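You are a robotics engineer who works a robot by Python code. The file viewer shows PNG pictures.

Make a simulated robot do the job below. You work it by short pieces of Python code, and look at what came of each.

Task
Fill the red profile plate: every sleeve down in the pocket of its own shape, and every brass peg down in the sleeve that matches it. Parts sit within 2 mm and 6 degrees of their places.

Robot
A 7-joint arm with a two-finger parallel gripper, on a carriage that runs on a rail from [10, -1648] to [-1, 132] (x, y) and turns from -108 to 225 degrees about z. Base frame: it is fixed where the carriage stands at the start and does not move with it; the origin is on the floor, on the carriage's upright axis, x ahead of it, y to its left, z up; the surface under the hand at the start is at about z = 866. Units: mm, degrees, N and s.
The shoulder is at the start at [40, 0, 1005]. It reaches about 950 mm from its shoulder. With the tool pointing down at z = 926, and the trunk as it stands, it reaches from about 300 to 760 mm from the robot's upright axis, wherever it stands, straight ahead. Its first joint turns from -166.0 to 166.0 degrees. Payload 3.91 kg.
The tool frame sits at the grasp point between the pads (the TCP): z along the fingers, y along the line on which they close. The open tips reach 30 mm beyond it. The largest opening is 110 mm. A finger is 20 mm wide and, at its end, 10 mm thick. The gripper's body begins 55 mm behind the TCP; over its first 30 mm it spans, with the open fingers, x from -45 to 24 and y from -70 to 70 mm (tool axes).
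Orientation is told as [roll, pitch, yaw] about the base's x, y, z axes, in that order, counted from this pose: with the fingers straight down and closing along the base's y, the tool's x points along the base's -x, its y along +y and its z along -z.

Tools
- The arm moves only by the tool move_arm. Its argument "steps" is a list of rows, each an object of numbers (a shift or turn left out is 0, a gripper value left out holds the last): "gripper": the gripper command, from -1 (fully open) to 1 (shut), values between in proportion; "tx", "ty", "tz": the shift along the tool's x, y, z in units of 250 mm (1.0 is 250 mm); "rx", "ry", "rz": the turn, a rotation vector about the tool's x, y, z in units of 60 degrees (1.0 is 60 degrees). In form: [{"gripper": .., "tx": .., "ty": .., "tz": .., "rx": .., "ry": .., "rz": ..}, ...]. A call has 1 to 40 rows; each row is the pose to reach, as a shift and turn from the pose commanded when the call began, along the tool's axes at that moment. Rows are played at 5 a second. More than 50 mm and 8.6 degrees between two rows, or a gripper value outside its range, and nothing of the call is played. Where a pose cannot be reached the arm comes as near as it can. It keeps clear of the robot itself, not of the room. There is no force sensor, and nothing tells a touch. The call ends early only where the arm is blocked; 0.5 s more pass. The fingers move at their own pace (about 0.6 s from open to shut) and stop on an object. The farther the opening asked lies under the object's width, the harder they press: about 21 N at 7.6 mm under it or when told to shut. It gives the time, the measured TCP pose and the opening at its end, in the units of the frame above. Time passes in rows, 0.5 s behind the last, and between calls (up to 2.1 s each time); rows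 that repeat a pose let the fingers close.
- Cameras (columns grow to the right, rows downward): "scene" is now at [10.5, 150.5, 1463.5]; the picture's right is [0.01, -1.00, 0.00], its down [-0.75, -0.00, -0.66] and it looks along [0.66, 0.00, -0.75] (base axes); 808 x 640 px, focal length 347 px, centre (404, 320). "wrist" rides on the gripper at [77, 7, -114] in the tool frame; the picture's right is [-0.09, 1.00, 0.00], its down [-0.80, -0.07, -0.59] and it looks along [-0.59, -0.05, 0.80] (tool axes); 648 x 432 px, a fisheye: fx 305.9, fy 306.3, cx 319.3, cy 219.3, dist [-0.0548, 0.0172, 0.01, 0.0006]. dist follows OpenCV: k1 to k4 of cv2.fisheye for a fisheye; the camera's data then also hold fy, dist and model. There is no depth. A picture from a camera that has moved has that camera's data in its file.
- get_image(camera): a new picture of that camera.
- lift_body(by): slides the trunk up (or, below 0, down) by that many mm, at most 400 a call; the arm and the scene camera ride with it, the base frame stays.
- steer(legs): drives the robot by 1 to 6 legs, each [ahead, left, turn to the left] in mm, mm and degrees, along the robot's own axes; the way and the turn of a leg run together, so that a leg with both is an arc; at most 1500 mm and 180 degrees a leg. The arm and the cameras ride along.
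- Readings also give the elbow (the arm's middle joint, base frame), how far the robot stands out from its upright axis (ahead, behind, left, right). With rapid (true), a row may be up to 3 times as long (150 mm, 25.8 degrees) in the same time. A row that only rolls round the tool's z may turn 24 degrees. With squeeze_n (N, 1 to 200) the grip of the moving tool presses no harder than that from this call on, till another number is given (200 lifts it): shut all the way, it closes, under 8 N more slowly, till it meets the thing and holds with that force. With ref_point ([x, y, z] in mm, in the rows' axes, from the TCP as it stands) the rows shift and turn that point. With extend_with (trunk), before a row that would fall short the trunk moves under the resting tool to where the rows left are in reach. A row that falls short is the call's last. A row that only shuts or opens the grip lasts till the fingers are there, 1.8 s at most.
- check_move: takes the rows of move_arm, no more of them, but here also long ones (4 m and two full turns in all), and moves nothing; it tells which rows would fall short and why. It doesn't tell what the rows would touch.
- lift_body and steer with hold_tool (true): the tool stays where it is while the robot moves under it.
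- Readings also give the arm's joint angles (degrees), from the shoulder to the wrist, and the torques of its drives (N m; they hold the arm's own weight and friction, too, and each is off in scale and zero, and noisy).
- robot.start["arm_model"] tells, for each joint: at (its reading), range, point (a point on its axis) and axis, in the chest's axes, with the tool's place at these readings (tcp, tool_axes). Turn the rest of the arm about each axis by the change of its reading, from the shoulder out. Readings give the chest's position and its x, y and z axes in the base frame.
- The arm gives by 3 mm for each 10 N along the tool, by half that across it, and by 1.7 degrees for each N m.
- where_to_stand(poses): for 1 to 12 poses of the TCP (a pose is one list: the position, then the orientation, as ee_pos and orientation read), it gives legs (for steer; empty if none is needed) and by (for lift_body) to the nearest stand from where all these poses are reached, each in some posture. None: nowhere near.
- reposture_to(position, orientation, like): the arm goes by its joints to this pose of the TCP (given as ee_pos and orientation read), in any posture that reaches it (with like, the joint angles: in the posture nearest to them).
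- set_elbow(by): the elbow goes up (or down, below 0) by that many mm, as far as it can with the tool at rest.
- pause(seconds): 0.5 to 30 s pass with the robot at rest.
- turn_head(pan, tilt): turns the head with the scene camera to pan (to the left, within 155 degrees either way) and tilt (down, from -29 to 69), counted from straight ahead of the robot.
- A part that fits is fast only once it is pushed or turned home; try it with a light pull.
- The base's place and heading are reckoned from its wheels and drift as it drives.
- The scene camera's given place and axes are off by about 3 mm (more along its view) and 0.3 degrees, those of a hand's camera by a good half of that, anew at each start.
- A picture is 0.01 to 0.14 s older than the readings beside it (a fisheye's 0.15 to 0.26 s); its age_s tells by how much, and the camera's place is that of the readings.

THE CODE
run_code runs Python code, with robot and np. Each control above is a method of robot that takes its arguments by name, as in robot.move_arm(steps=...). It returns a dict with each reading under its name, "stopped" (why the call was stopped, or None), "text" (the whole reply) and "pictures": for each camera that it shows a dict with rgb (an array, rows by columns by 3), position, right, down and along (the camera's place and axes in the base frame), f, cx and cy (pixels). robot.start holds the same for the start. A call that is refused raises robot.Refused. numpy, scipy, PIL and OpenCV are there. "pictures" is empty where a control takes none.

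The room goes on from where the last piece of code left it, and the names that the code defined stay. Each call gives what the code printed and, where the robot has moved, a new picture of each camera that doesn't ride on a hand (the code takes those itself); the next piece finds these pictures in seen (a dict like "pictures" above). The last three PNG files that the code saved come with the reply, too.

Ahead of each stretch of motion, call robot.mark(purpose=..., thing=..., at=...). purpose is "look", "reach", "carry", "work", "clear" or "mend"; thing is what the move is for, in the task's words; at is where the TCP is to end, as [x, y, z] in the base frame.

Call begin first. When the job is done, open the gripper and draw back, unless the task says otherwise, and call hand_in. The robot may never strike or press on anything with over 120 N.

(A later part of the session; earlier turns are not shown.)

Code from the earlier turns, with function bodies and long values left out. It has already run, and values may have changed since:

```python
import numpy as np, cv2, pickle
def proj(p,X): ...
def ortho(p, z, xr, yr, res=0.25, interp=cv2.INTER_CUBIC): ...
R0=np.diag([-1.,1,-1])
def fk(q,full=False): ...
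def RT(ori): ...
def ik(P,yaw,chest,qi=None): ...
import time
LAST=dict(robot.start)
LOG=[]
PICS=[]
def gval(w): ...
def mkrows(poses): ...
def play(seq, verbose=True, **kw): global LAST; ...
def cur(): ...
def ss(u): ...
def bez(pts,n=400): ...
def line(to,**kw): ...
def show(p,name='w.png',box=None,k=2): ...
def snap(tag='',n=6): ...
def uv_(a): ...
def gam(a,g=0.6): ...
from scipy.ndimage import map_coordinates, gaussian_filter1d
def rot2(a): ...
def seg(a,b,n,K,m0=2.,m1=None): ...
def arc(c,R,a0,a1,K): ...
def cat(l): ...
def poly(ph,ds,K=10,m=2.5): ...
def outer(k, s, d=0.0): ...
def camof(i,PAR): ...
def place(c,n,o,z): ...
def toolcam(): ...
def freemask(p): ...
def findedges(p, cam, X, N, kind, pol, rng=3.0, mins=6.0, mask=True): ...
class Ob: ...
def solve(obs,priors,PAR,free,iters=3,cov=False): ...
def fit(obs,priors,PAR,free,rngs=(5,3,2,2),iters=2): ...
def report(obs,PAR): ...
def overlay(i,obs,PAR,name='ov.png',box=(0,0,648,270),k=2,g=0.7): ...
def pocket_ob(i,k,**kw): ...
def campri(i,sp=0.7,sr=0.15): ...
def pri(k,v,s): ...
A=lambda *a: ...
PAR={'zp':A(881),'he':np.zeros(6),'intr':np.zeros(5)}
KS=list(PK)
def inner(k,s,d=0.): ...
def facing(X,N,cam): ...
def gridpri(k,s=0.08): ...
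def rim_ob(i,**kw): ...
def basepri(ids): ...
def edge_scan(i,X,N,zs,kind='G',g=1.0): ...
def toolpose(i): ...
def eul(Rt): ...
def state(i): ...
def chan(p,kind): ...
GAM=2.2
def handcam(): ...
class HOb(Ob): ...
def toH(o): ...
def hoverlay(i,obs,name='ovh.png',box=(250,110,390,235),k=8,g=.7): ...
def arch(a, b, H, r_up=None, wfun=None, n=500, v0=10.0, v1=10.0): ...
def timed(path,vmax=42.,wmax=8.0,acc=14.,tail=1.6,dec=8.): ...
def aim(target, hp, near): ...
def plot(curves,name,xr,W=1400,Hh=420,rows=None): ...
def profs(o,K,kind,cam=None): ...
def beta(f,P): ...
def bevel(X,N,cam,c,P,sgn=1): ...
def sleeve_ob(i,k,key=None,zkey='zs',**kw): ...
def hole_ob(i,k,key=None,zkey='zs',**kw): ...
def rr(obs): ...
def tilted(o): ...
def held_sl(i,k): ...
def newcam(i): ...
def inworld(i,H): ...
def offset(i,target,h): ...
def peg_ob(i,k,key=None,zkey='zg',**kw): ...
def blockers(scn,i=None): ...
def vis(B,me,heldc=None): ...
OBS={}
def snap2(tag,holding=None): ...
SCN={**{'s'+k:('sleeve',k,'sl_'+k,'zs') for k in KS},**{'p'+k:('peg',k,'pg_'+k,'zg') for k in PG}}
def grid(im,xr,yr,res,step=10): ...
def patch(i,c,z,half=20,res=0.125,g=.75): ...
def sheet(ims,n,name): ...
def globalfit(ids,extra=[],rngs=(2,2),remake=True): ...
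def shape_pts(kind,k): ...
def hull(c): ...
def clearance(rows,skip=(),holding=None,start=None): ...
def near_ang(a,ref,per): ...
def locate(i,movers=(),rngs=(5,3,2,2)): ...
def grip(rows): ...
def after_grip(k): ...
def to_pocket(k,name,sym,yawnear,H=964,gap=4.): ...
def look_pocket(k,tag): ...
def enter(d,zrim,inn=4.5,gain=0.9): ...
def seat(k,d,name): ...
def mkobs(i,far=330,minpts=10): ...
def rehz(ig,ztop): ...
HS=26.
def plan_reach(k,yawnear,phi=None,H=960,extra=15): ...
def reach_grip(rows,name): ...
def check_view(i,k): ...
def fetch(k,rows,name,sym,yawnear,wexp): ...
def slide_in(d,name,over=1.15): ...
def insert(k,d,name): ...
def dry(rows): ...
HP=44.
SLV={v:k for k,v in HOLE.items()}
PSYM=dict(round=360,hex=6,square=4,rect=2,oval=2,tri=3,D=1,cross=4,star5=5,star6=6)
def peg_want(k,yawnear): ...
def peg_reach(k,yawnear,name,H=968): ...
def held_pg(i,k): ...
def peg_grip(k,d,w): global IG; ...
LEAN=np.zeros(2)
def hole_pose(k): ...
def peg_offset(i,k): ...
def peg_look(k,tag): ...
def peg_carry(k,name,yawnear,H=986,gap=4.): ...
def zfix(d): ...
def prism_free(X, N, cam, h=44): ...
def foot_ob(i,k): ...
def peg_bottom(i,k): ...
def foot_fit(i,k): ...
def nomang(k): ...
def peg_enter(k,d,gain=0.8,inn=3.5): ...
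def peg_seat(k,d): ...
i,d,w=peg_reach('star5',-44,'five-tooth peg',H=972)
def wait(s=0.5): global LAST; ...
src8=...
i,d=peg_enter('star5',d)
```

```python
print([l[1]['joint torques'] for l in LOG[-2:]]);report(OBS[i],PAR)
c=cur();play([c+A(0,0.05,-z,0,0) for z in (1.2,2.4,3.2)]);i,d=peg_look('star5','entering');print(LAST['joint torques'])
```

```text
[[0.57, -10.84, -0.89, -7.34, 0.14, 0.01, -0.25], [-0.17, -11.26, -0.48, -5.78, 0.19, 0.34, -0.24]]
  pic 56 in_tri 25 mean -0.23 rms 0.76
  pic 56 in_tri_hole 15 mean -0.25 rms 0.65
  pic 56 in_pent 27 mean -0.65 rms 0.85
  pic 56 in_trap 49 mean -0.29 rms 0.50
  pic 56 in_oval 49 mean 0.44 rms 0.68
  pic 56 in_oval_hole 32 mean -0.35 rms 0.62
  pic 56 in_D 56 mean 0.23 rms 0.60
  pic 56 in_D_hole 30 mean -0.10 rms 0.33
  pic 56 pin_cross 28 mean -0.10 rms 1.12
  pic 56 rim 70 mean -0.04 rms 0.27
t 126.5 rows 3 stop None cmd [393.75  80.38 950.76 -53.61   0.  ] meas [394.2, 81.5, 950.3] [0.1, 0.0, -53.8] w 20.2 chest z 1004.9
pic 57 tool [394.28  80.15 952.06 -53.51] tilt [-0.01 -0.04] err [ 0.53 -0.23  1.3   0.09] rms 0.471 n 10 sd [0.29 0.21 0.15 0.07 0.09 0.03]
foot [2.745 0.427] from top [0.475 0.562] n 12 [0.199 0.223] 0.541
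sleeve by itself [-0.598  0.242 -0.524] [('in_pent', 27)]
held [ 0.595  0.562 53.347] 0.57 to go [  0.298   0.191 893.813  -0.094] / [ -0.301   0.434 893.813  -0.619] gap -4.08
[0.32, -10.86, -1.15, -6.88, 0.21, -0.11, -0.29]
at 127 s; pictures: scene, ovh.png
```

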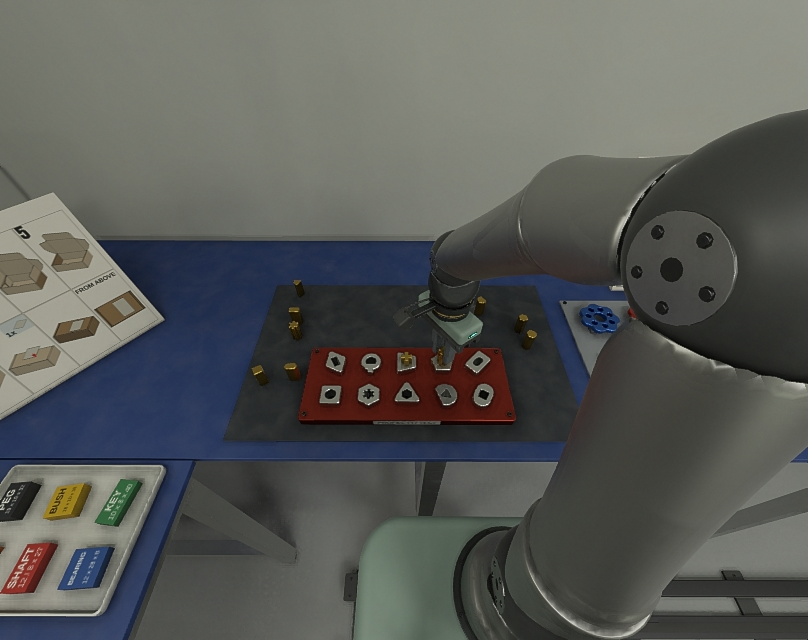

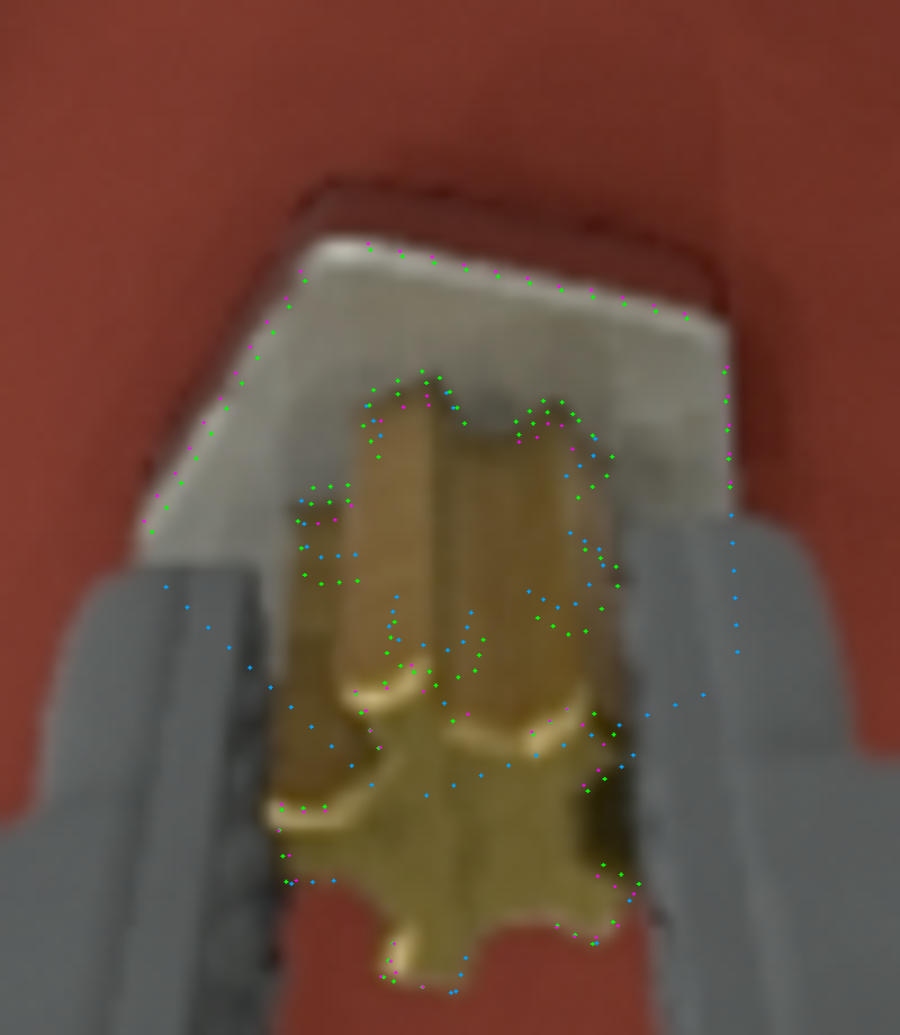

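```python
def peg_seat(k,d):
    c=cur();dz=PAR['zi'][0]-HS+0.8-d[2];T=c+A(d[0]*.6,d[1]*.6,dz,0,0)
    rows=[c+A(d[0]*.6*u,d[1]*.6*u,dz*v,0,0) for u,v in((.6,.12),(1,.36),(1,.63),(1,.85),(1,.96),(1,1))];a=T.copy();a[4]=LAST['gripper_width']+12
    play(rows+[a]);s=SLV[k]
    t=hole_pose(k);t[2]=near_ang(t[2],cur()[3]+PAR['held'][2],360/PSYM[k]);PAR['pin_'+k]=t.copy();SCN['p'+k]=('peg',k,'pin_'+k,'zpi')
    key='in_'+s+'_b';PAR[key]=PAR['in_'+s].copy();SCN['s'+s]=('sleeve',s,key,'zi')
    i=snap2(k+' peg let go');locate(i,[key,'pin_'+k])
    print('sleeve moved',PAR[key]-PAR['in_'+s],'peg off',PAR['pin_'+k]-t)
    hoverlay(i,[o for o in OBS[i] if 'pin_'+k in o.deps or key in o.deps],box=(255,110,385,235),k=6);return i
PAR['in_trap_b']=PAR['in_trap'].copy();SCN['strap']=('sleeve','trap','in_trap_b','zi')
for p in PICS[51:]: p['scn']['strap']=SCN['strap']
i=peg_seat('star5',A(0.3,0.1,d[2],0))
ids=[0,1,2,3,5,9,11,15,19,22,23,27,29,30,31,34,36,38,40,42,44,46,47,48,49,51,52,53,55,i]
_bp=basepri
def basepri(ids): return [campri(i) for i in ids]+[pri('he',np.zeros(6),A(1.5,1.5,1.5,.17,.17,.17)),pri('intr',np.zeros(5),A(5e-3,1.5,1.5,5e-3,2e-3))]+[gridpri(k) for k in KS]
t0=time.time();sd=globalfit(ids,extra=['intr'],rngs=(2,2));print(time.time()-t0)
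for k in ('zp','zs','zi','zg','zpi','clr','pclr','pitch','he','intr'):print(k,PAR[k],sd[k])
report(OBS[55],PAR)
```

```text
t 128.2 rows 7 stop None cmd [393.93  80.44 929.65 -53.61  32.2 ] meas [394.6, 80.2, 928.5] [0.0, 0.0, -53.8] w 32.0 chest z 1004.9
pic 58 tool [394.9   79.49 929.22 -53.53] tilt [-0.12  0.13] err [ 0.97 -0.95 -0.43  0.08] rms 0.465 n 11 sd [0.25 0.18 0.13 0.07 0.09 0.03]
sleeve moved [-0.364 -0.443  0.041] peg off [ 0.479 -0.638 -0.629]
rms 0.326 370
96.33789157867432
zp [883.278] [1.518]
zs [889.844] [1.522]
zi [897.585] [1.516]
zg [907.587] [1.518]
zpi [916.316] [1.565]
clr [0.665] [0.013]
pclr [0.392] [0.022]
pitch [36.033 69.981] [0.046 0.071]
he [-0.073 -0.703 -0.524 -0.062  0.06  -0.023] [0.263 0.935 1.225 0.063 0.062 0.05 ]
intr [ 0.002  0.579 -0.523 -0.001 -0.001] [0.001 0.266 0.216 0.001 0.001]
  pic 55 in_tri 25 mean 0.01 rms 0.69
  pic 55 in_tri_hole 14 mean -0.14 rms 0.33
  pic 55 in_pent 30 mean -0.38 rms 0.46
  pic 55 in_trap_b 49 mean -0.20 rms 0.38
  pic 55 in_oval 53 mean 0.53 rms 0.82
  pic 55 in_oval_hole 32 mean -0.21 rms 0.45
  pic 55 in_D 56 mean -0.01 rms 0.38
  pic 55 in_D_hole 30 mean 0.08 rms 0.31
  pic 55 pin_cross 33 mean 0.17 rms 0.67
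  pic 55 rim 74 mean 0.06 rms 0.26
at 128 s; pictures: scene, ovh.png
```

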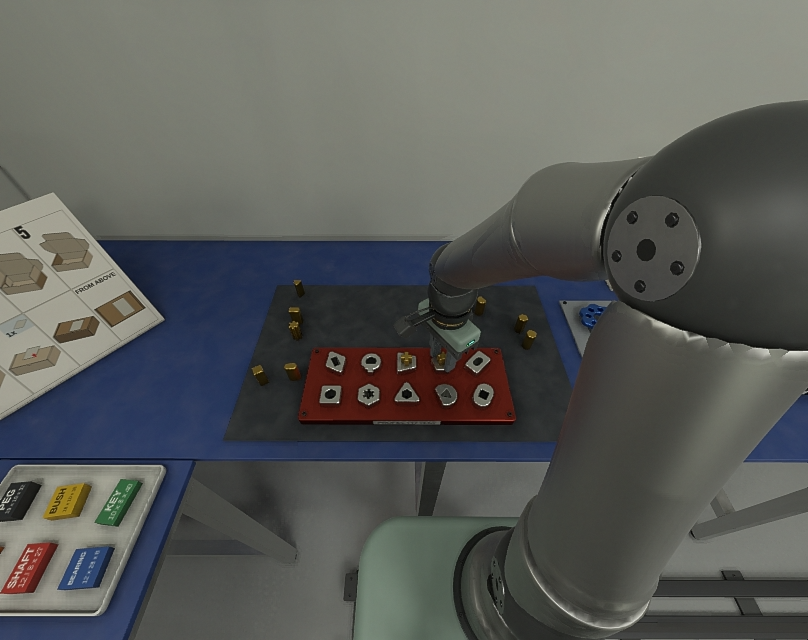

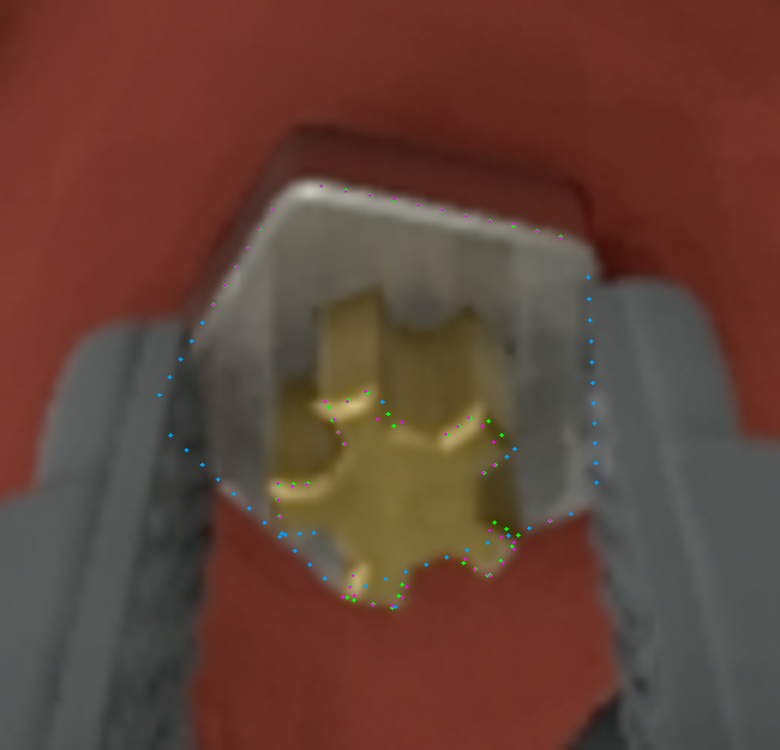

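```python
src8=src8.replace("-0.2*uv_(yaw+90)","+0.05*uv_(yaw+90)");exec(src8)
def peg_enter(k,d,gain=0.8,inn=4.):
    c=cur();gap=d[2]-PAR['zi'][0];rows=[];ez=state(len(PICS)-1)[0][2]-c[2];inn=inn+np.clip(0.7-ez,0,2)
    for u,z in zip([.3,.65,.92,1,1,1],[gap*.22,gap*.5,gap*.75,gap+.3,gap+inn*.6,gap+inn]):
        rows.append(c+A(d[0]*gain*u,d[1]*gain*u,-z,d[3]*u*.8,0))
    play(rows);return peg_look(k,'entering')
def peg_fetch(k,name,y0,y1):
    i,d,w=peg_reach(k,y0,name,H=972)
    assert np.hypot(d[0],d[1])<3.5
    r=peg_grip(k,zfix(d),w)
    assert abs(r['gripper_width']-w)<1.5 and abs(PAR['foot'][0]-PAR['held'][0])<1.2
    return peg_carry(k,name,y1,gap=4.5)
i,d=peg_fetch('round','round peg',-35,-35)
overlay(i,OBS[i],PAR,box=(0,0,648,280),k=2)
```

```text
round to [ 458.885 -107.347  942.087  -35.      35.7  ] 12 [('spent', 2.1), ('pstar5', 6.0), ('pround', 6.6), ('phex', 12.7)]
t 131.1 rows 12 stop None cmd [ 458.88 -107.35  942.09  -35.     35.7 ] meas [457.2, -108.5, 941.4] [0.1, -0.1, -35.1] w 35.3 chest z 1004.9
pic 59 tool [ 458.4  -109.05  942.39  -35.05] tilt [ 0.01 -0.28] err [-0.49 -1.71  0.3  -0.05] rms 0.369 n 3 sd [0.38 0.45 0.42 0.13 0.12 0.13]
peg [ 458.748 -107.292    5.837] was [ 458.885 -107.347    6.438]
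to go [  0.35    1.76  -19.299   0.051]
t 132.7 rows 6 stop None cmd [ 459.2  -105.76  923.39  -34.95    0.  ] meas [459.2, -106.4, 923.3] [0.1, -0.1, -35.3] w 19.2 chest z 1004.9
pic 60 tool [ 459.83 -105.75  922.51  -34.91] tilt [ 0.03 -0.18] err [ 0.63  0.01 -0.88  0.04] rms 0.244 n 2 sd [0.35 0.43 0.41 0.14 0.12 0.13]
held [ 0.56  -0.352 40.747] before closing [-0.008 -1.884 40.747] hz [-14.921] rms 0.567 width 19.2 expected 19.7
lean [0.14 0.  ]
foot [ 0.205 -0.447] from top [ 0.42  -0.352] n 14 [0.153 0.165] 0.153
to [320.766 289.392 961.006 -35.      0.   ] 18 [('pstar5', 10.8), ('pcross', 10.9), ('phex', 14.5), ('shex', 29.5)]
t 136.6 rows 18 stop None cmd [320.77 289.39 961.01 -35.     0.  ] meas [321.6, 289.4, 960.2] [0.1, -0.2, -35.3] w 19.2 chest z 1005.2
pause t 137.1 [321.5, 289.4, 960.3]
pic 61 tool [321.3  288.32 960.03 -35.07] tilt [ 0.12 -0.18] err [ 0.53 -1.07 -0.97 -0.07] rms 0.341 n 10 sd [0.22 0.28 0.21 0.07 0.07 0.04]
foot [ 1.003 -0.243] from top [ 0.833 -0.05 ] n 14 [0.156 0.172] 0.243
sleeve by itself [-0.133  0.264  0.356] [('in_square', 31)]
held [ 0.973 -0.05  40.746] 0.555 to go [ -0.196   1.216 901.112   0.   ] / [ -0.329   1.48  901.112   0.   ] gap 3.53
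at 137 s; pictures: scene, ovp.png, ovh.png, ov.png
```

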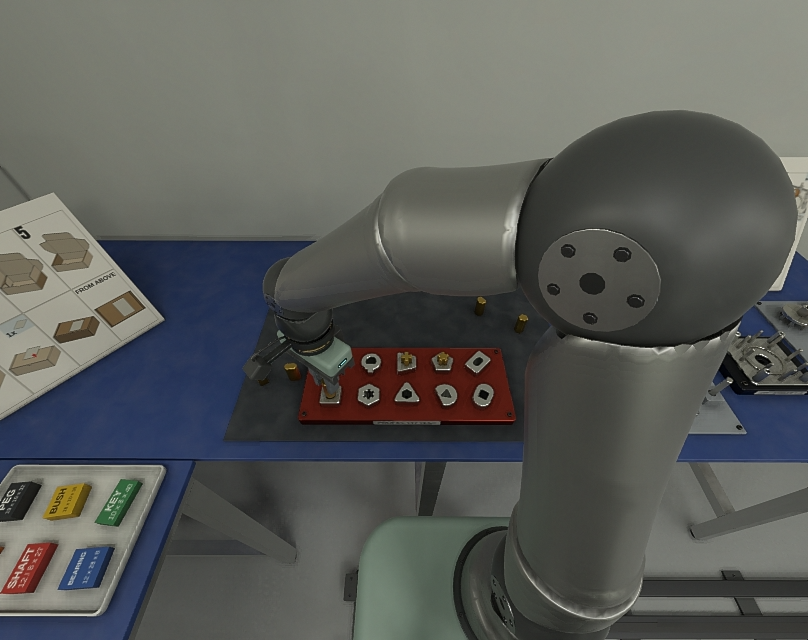

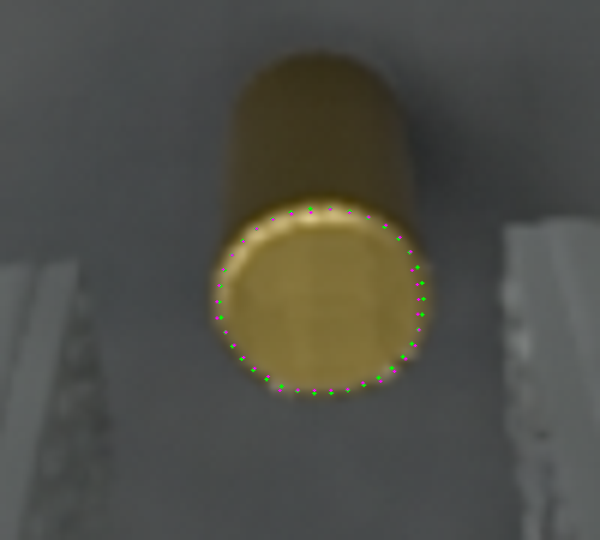

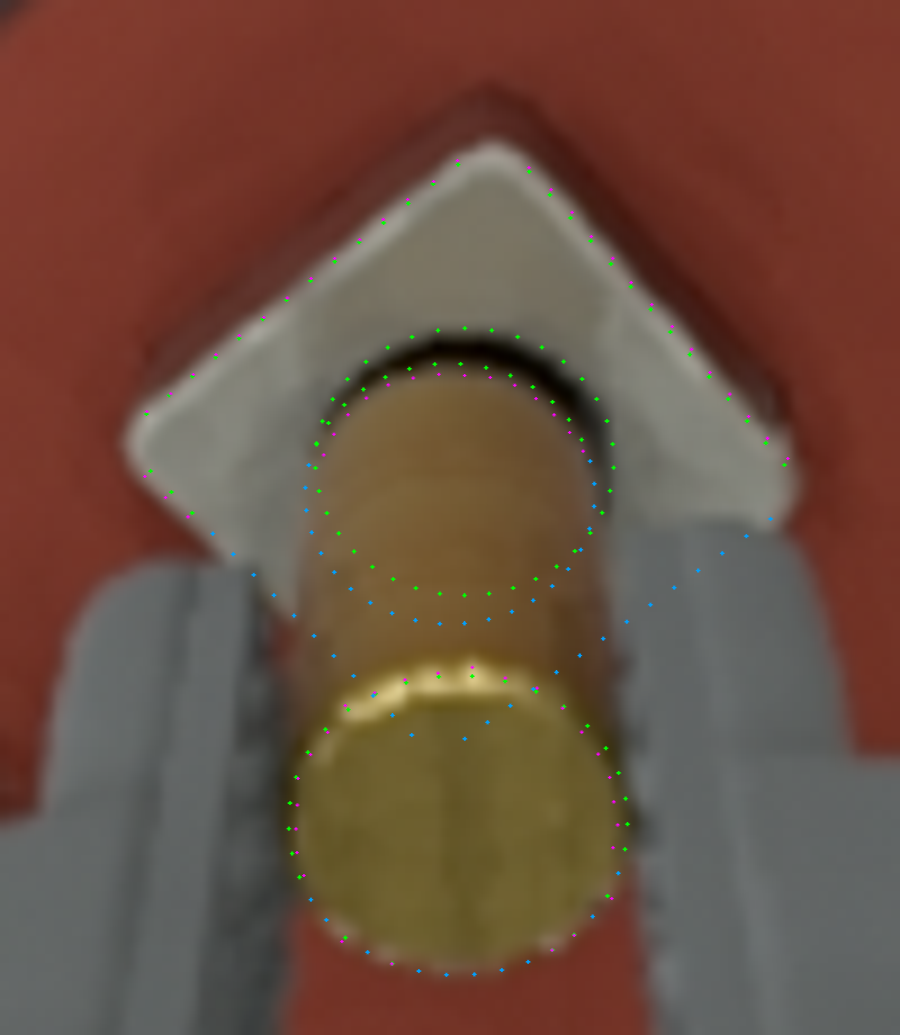

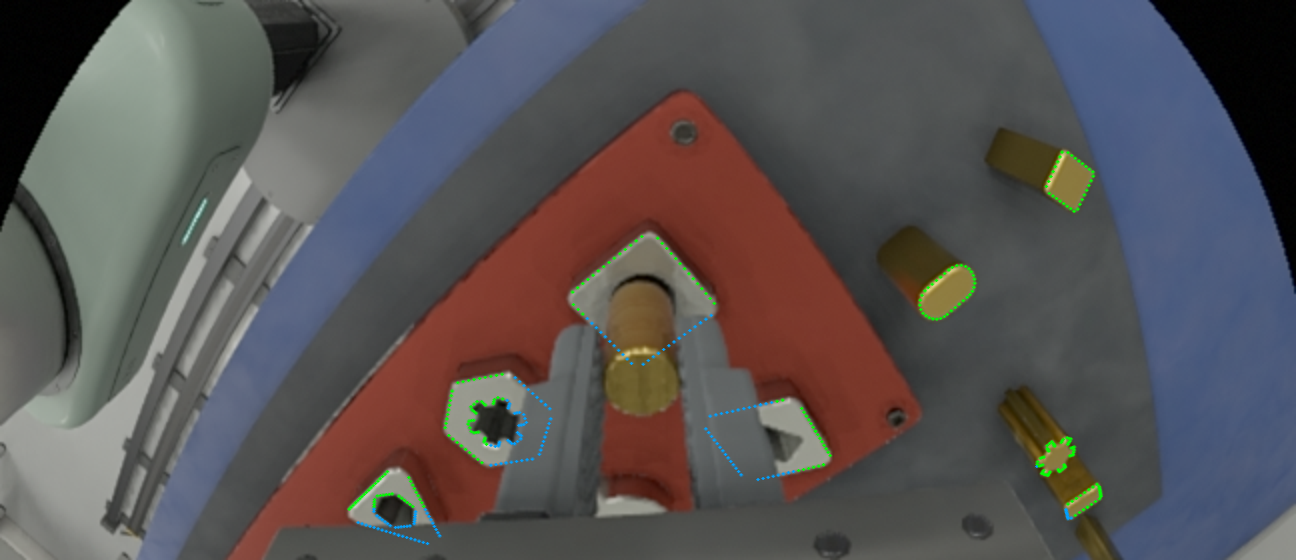

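```python
def variants(i,k):
    sv={n:PAR[n].copy() for n in('held','foot')};out=[]
    for kind in ('R','G'):
        ho=held_pg(i,k);ho[0].kind=kind;ho[0].mins=5;PAR['held']=sv['held'].copy();fit(ho,[pri('held',sv['held'],A(3,3,.1))],PAR,['held'],(3,2,2));print('  pic',i,'top',kind,PAR['held'][:2],ho[0].ok.sum(),rr(ho))
    PAR['held']=sv['held'].copy()
    for kind in ('gold','R','G'):
        b=peg_bottom(i,k);b.kind=kind;b.mins=1.5 if kind!='gold' else .8;PAR['foot']=sv['foot'].copy();fit([b],[pri('foot',sv['foot'],A(1,.3))],PAR,['foot'],(2,1.5,1.5))
        if b.ok.sum():print('  pic',i,'foot',kind,PAR['foot'],b.ok.sum(),rr([b]))
    PAR.update(sv)
variants(60,'round');variants(61,'round')
hc=handcam();xs=np.arange(-16,16,.05);cs=[];cs2=[]
for i in (60,61):
    for kind in ('R','G','gold'):
        I=chan(PICS[i],kind)
        for z,L in ((PAR['hz'][0],cs),(PAR['hz'][0]-43.95,cs2)):
            X=np.stack([np.stack([xs,np.full_like(xs,y),np.full_like(xs,z)],1) for y in (-1.5,-.5,.5,1.5)]);u=proj(hc,X);v=map_coordinates(I,[u[...,1],u[...,0]],order=3).mean(0)
            L.append(('%d %s'%(i,kind),xs,v))
plot([('top near',[(l,x[:200]+10,v[:200]) for l,x,v in cs]),('top far',[(l,x[-200:]-10,v[-200:]) for l,x,v in cs]),('foot',[(l,x[:200]+10,v[:200]) for l,x,v in cs2]),('foot mat',[(l,x[:200]+10,v[:200]) for l,x,v in cs2[:3]])],'pl.png',(-4,4))
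print(PAR['h_round'],PAR['pclr'])
```

```text
pic 60 top R [ 0.56  -0.332] 36 0.568
  pic 60 top G [ 0.589 -0.273] 36 0.583
  pic 60 foot gold [ 0.197 -0.477] 14 0.147
  pic 60 foot R [-0.112 -0.482] 1 0.165
  pic 61 top R [ 0.954 -0.046] 31 0.557
  pic 61 top G [ 0.847 -0.102] 36 0.53
  pic 61 foot gold [ 0.977 -0.393] 14 0.23
  pic 61 foot R [ 0.905 -0.376] 14 0.238
  pic 61 foot G [ 0.856 -0.365] 14 0.243
[10.238] [0.392]
at 137 s; pictures: pl.png
```

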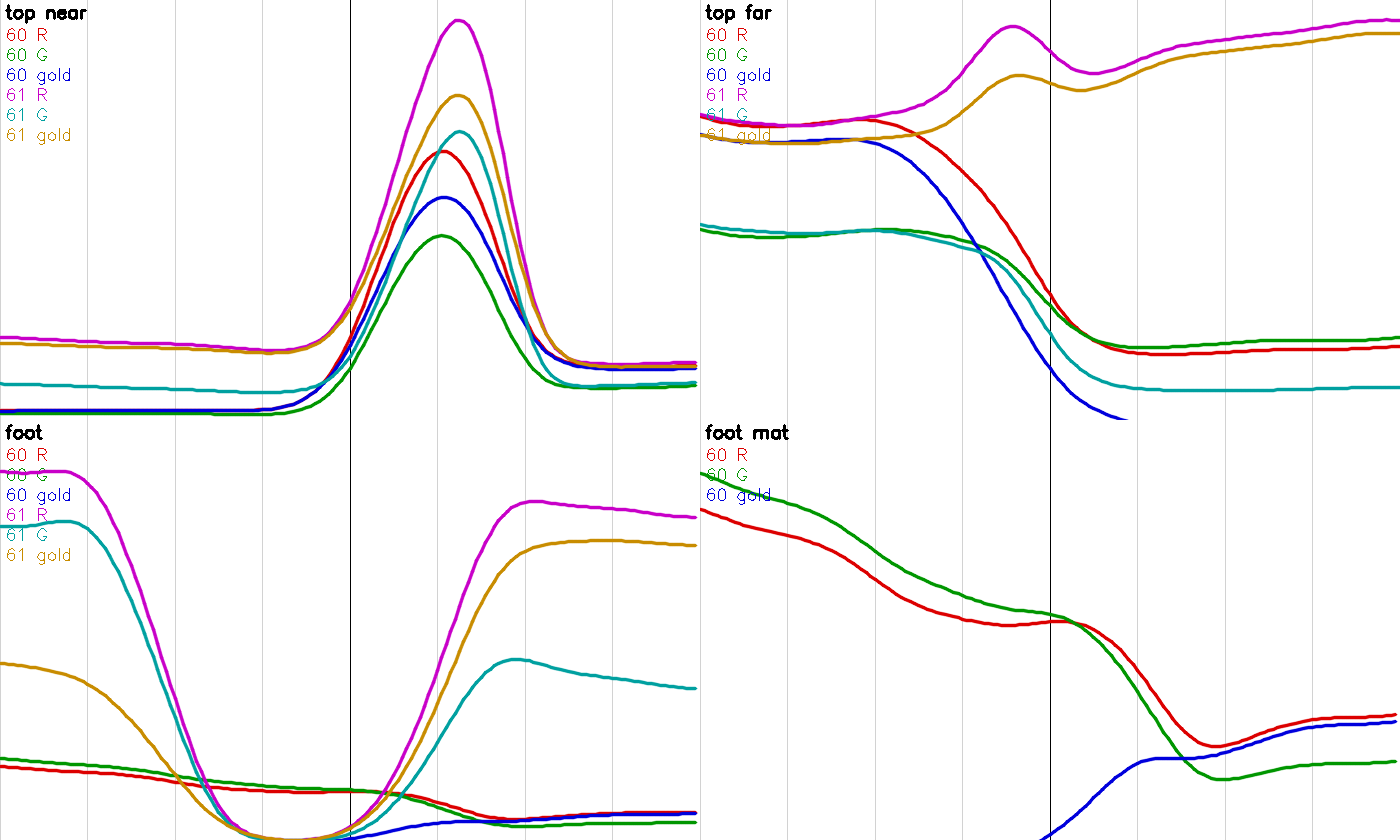

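```python
def peg_bottom(i,k):
    def fn(P,cam): return place(*inner(k,P['h_'+k],-P['pclr'][0]),np.r_[P['foot'],P['held'][2]],P['hz'][0]-43.25)
    return HOb(i,'foot',fn,['foot'],'gold',-1,sig=0.4,mins=0.8,sel=lambda X,N,cam:prism_free(X,N,cam))
src8=src8.replace("PAR['foot']=f0","PAR['foot']=f0 if tag=='entering' else PAR['foot']").replace("sig=0.45,mins=8)))]","sig=0.45,mins=5)))]").replace("def held_pg(i,k): return","def held_pg(i,k): return [setk(o) for o in held_pg0(i,k)]\ndef setk(o): o.kind='G';return o\ndef held_pg0(i,k): return")
src8=src8.replace("box=(270,110,370,220),k=7);return r","box=(270,110,370,220),k=7);PAR['foot']=PAR['foot']+[0.75,0];return r");exec(src8)
PAR['foot']=A(0.6,-0.35);PAR['held'][:2]=[0.75,-0.15]
def peg_insert(k,d):
    h0=PAR['held'].copy();i,d=peg_enter(k,d)
    if d[2]-PAR['zi'][0]<-2.3 and np.abs(PAR['held']-h0)[:2].max()<0.7: return peg_seat(k,d),d,True
    print('NOT IN');return i,d,False
i,d,ok=peg_insert('round',A(-0.34,1.4,d[2],0))
```

```text
t 138.8 rows 6 stop None cmd [320.49 290.51 951.8  -35.     0.  ] meas [320.7, 289.6, 950.0] [0.1, -0.2, -35.3] w 19.2 chest z 1005.2
pic 62 tool [321.36 290.19 949.78 -35.09] tilt [ 0.1  -0.23] err [ 0.87 -0.32 -2.03 -0.09] rms 0.359 n 9 sd [0.21 0.34 0.2  0.08 0.07 0.05]
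foot [ 1.451 -0.021] from top [ 0.693 -0.101] n 9 [0.187 0.255] 0.417
sleeve by itself [-0.176  0.724  0.433] [('in_square', 25)]
held [ 0.833 -0.101 40.746] 0.531 to go [ -0.393  -0.574 890.861   0.   ] / [ -0.569   0.15  890.861   0.   ] gap -6.72
t 140.7 rows 7 stop None cmd [320.21 290.38 933.33 -35.    31.2 ] meas [322.0, 289.8, 932.5] [0.1, -0.1, -35.0] w 31.5 chest z 1005.2
pic 63 tool [321.05 290.05 932.49 -34.94] tilt [ 0.12 -0.19] err [ 0.84 -0.33 -0.84  0.06] rms 0.402 n 7 sd [0.2  0.39 0.21 0.09 0.07 0.06]
sleeve moved [-0.216  0.74   0.539] peg off [-0.131  0.373 -0.122]
at 141 s; pictures: scene, ovh.png
```

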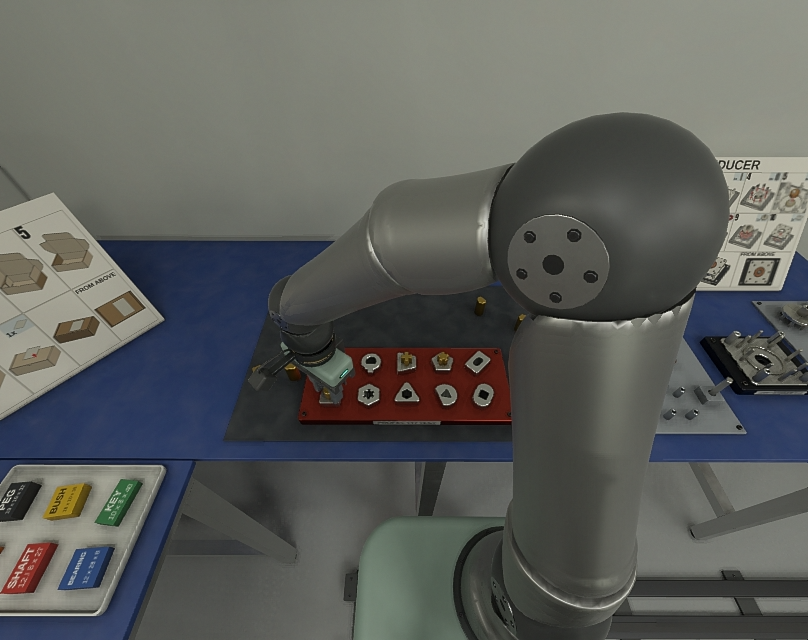

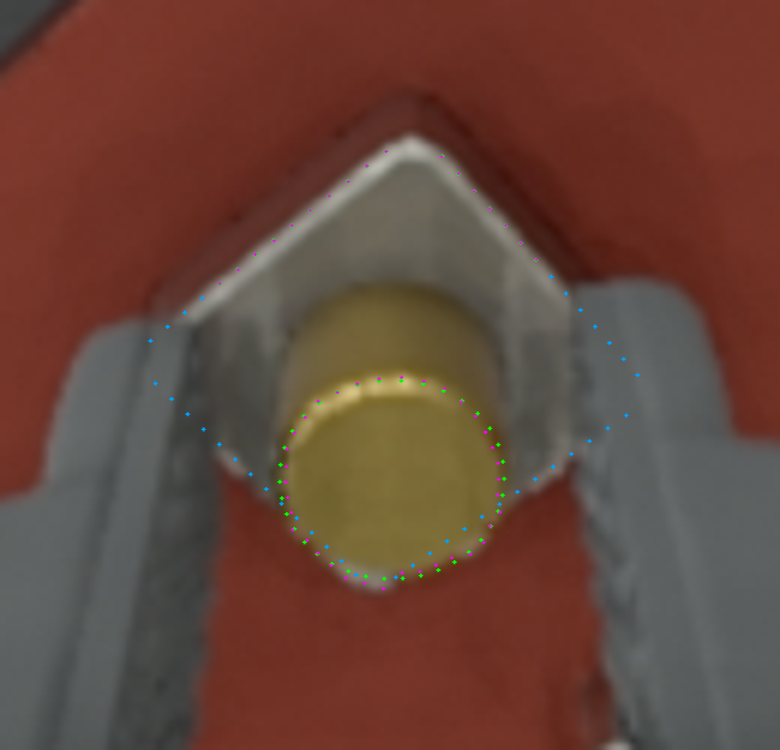

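```python
src8=src8.replace("assert cl[0][1]>2.0 and","assert cl[0][1]>1.0 and");exec(src8)
i,d=peg_fetch('square','square peg',-58,-29)
overlay(i,OBS[i],PAR,box=(0,0,648,280),k=2)
```

```text
square to [366.76  433.315 942.087 -57.645  32.8  ] 11 [('pround', 5.5), ('ssquare', 5.7), ('psquare', 6.5), ('shex', 23.3)]
t 143.1 rows 11 stop None cmd [366.76 433.32 942.09 -57.65  32.8 ] meas [368.5, 430.4, 941.7] [0.1, 0.0, -57.7] w 32.5 chest z 1005.2
pic 64 tool [367.76 432.48 942.09 -57.62] tilt [0.06 0.13] err [ 1.   -0.84  0.01  0.02] rms 0.367 n 2 sd [0.47 0.54 0.59 0.13 0.13 0.14]
peg [366.501 432.906  31.552] was [366.718 433.289  32.355]
to go [ -1.215   0.457 -19.007  -0.825]
t 144.9 rows 6 stop None cmd [365.67 433.73 923.39 -58.47   0.  ] meas [366.1, 434.0, 922.6] [0.1, 0.0, -58.5] w 16.4 chest z 1005.2
Traceback (most recent call last):
  File "code73", line 3, in <module>
    i,d=peg_fetch('square','square peg',-58,-29)
        ~~~~~~~~~^^^^^^^^^^^^^^^^^^^^^^^^^^^^^^^
  File "code70", line 11, in peg_fetch
    r=peg_grip(k,zfix(d),w)
  File "code19", line 25, in rr
    r=np.concatenate([o.res(PAR) for o in obs]);return round(float(np.sqrt(np.mean(np.minimum(r**2,0.6)))),3)
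ValueError: need at least one array to concatenate
at 145 s; pictures: scene, ovp.png
```

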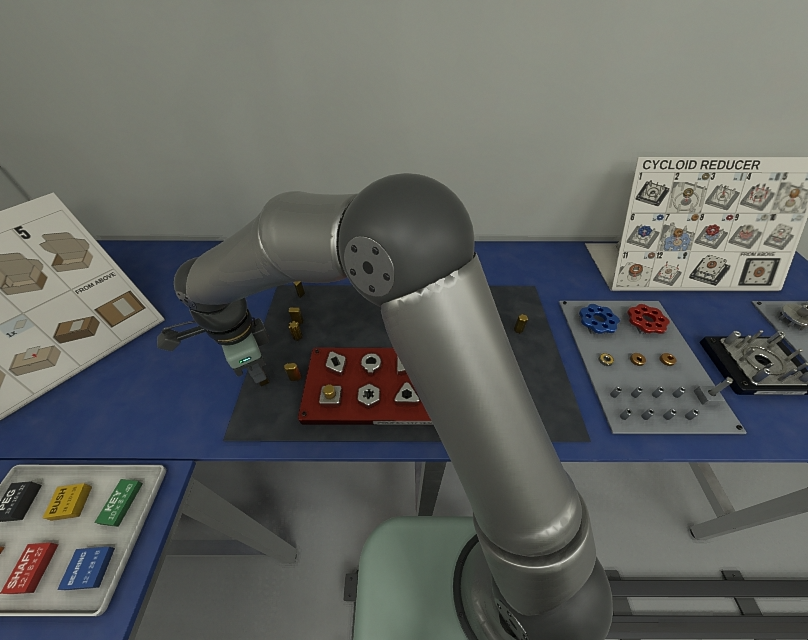

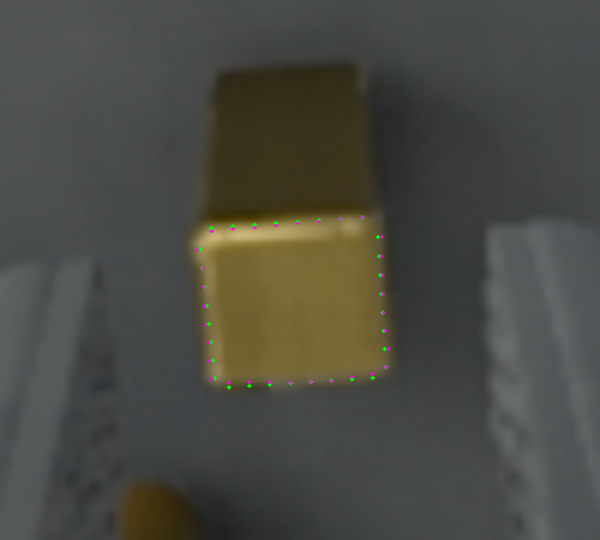

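```python
def rr(obs):
    r=np.concatenate([np.zeros(0)]+[o.res(PAR) for o in obs]);return round(float(np.sqrt(np.mean(np.minimum(r**2,0.6)))),3) if len(r) else -1
_chan=chan
def chan(p,kind):
    if kind=='blue':
        F=p['F'] if 'F' in p else p['rgb'].astype(np.float32);F=110*(np.maximum(F,0)/110)**GAM;return F[...,2]-F[...,0]
    return _chan(p,kind)
PAR.update(mat=A(449,149,0.37),mats=A(198,321),zm=A(863.7))
def mat_ob(i):
    def fn(P,cam):
        a,b=P['mats'];return place(*cat([seg([a,-b],[a,b],[1,0],110,6),seg([a,b],[-a,b],[0,1],70,6),seg([-a,b],[-a,-b],[-1,0],110,6),seg([-a,-b],[a,-b],[0,-1],70,6)]),P['mat'],P['zm'][0])
    v0=vis(blockers(PICS[i]['scn']),None)
    return Ob(i,'mat',fn,['mat','mats','zm'],'blue',1,sig=0.35,mins=3,sel=lambda X,N,cam:v0(X,N,cam)&(np.linalg.norm(X-cam['position'],axis=1)<380))
mi=[1,5,9,10,11,15,18,19,22,30,31,36,40,44,49,61]
mo=[mat_ob(i) for i in mi]
sd=fit(mo,[],PAR,['mat','mats'],(8,5,3,2));sd=fit(mo,[],PAR,['mat','mats','zm'],(2,2));print(PAR['mat'],PAR['mats'],PAR['zm'],sd);report(mo,PAR)
for j in (64,65):
    o=mat_ob(j);o.meas(PAR,4);overlay(j,[o],PAR,'ov%d.png'%j,box=(0,0,648,280),k=2)
```

```text
[448.784 150.029   0.39 ] [200.334 325.465] [862.964] {'mat': array([0.043, 0.053, 0.009]), 'mats': array([0.052, 0.108]), 'zm': array([0.103])}
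  pic 1 mat 25 mean -0.03 rms 0.07
  pic 5 mat 60 mean -0.07 rms 0.14
  pic 9 mat 71 mean 0.32 rms 0.57
  pic 10 mat 61 mean -0.44 rms 0.71
  pic 11 mat 104 mean -0.10 rms 0.16
  pic 15 mat 120 mean -0.20 rms 0.24
  pic 18 mat 60 mean -0.93 rms 1.07
  pic 19 mat 40 mean -0.07 rms 0.14
  pic 22 mat 41 mean 0.06 rms 0.14
  pic 30 mat 32 mean 0.56 rms 0.58
  pic 31 mat 100 mean 0.21 rms 0.35
  pic 36 mat 60 mean 0.10 rms 0.21
  pic 40 mat 52 mean 0.03 rms 0.19
  pic 44 mat 35 mean -0.10 rms 0.18
  pic 49 mat 57 mean 0.12 rms 0.31
  pic 61 mat 95 mean 0.13 rms 0.22
at 145 s; pictures: ov64.png, ov65.png
```

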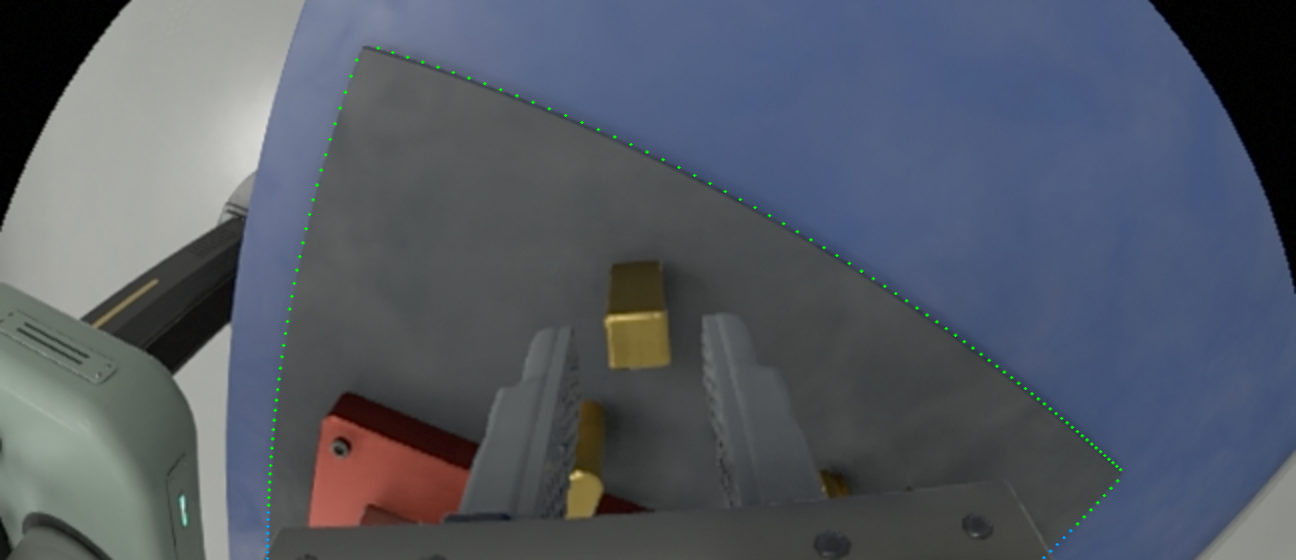

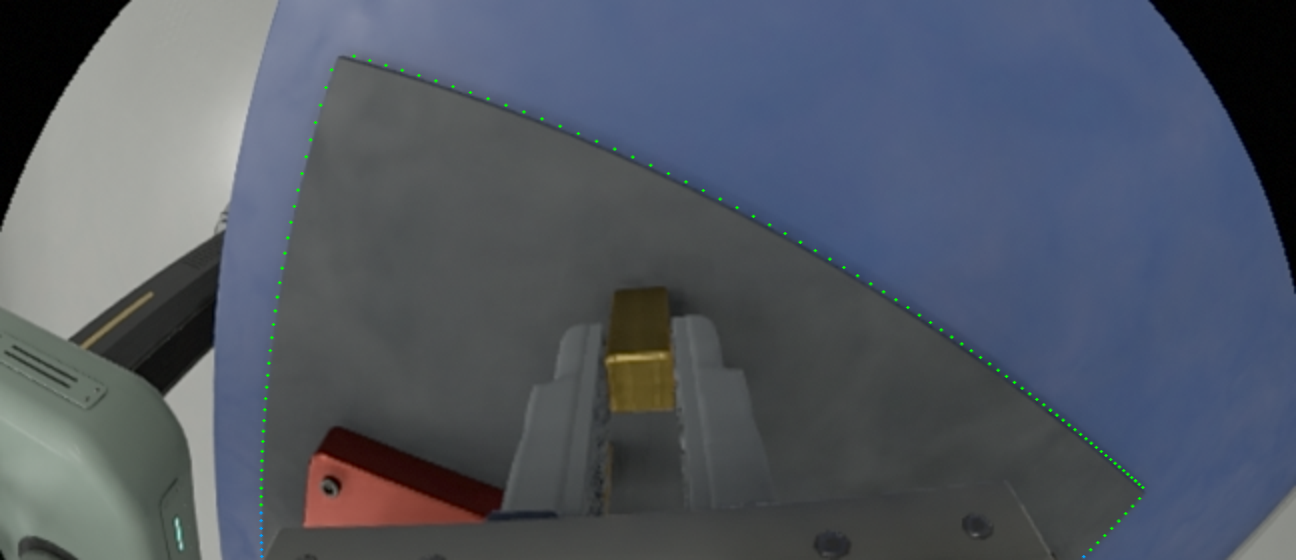

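```python
_mk=mkobs
def mkobs(i,far=330,minpts=10):
    out=_mk(i,far,minpts);o=mat_ob(i);o.sig=0.5;o.meas(PAR,4)
    if o.ok.sum()>=10: out.append(o)
    return out
t0=time.time();ids=[0,1,2,5,9,11,15,19,22,23,27,30,31,36,40,44,46,47,49,52,55,58,59,61,63,64,65]
sd=globalfit(ids,rngs=(3,2));print(time.time()-t0,PAR['mat'],PAR['mats'],PAR['zm'],PAR['zg'],PAR['zi'],PAR['zpi'],sd['cam65'])
def peg_after(i,k):
    s=locate(i);o=PAR['pg_'+k];PAR['hz']=A(PAR['zg'][0]-s[2]);PAR['ht'][:]=0
    PAR['held']=np.r_[rot2(-s[3])@(o[:2]-s[:2]),o[2]-s[3]];pr_=PAR['held'].copy()
    ho=held_pg(i,k);fit(ho,[pri('held',pr_,A(3,3,5))],PAR,['held'],(4,3,2,2));print('held',PAR['held'],'before closing',pr_,'hz',PAR['hz'],'rms',rr(ho))
    up=(toolpose(i)[1]@R0.T).T@A(0,0,1);LEAN[:]=[up[0],0];print('lean',LEAN*HP)
    hoverlay(i,ho+[foot_fit(i,k)],'ovp.png',box=(270,110,370,220),k=7);PAR['foot']=PAR['foot']+[0.75,0]
peg_after(65,'square')
assert abs(PAR['foot'][0]-PAR['held'][0])<1.2
i,d=peg_carry('square','square peg',-29,gap=4.5)
overlay(i,OBS[i],PAR,box=(0,0,648,280),k=2)
```

```text
rms 0.309 314
61.082642793655396 [448.334 150.122   0.396] [200.077 325.294] [862.933] [907.571] [897.438] [913.725] [0.579 0.498 1.559 0.12  0.092 0.059]
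pic 65 tool [365.35 433.06 922.61 -58.51] tilt [-0.06 -0.  ] err [-0.32 -0.67 -0.78 -0.04] rms 0.104 n 1 sd [0.49 0.34 0.41 0.11 0.09 0.04]
held [ 0.923 -0.254 88.75 ] before closing [ 0.593  0.806 90.595] hz [-15.039] rms 0.49
lean [0.002 0.   ]
foot [ 0.36  -0.252] from top [ 0.921 -0.254] n 8 [0.171 0.3  ] 0.281
to [321.322   9.407 960.977 -28.938   0.   ] 18 [('pround', 14.6), ('poval', 17.0), ('stri', 29.5), ('ssquare', 29.5)]
t 148.8 rows 18 stop None cmd [321.32   9.41 960.98 -28.94   0.  ] meas [321.7, 7.8, 958.9] [0.1, 0.0, -29.2] w 16.4 chest z 1004.8
pause t 149.3 [321.6, 7.8, 958.9]
pic 66 tool [320.56   8.41 959.86 -28.97] tilt [0.1  0.03] err [-0.77 -1.   -1.12 -0.04] rms 0.373 n 16 sd [0.2  0.15 0.14 0.04 0.06 0.02]
foot [ 1.049 -0.854] from top [ 0.941 -0.854] n 8 [0.176 0.3  ] 0.333
sleeve by itself [0.201 0.479 0.339] [('in_oval', 26)]
held [ 0.944 -0.854 89.384] 0.456 to go [  1.763   1.612 900.817   0.036] / [  1.964   2.091 900.817   0.376] gap 3.38
at 149 s; pictures: scene, ovp.png, ovh.png, ov.png
```

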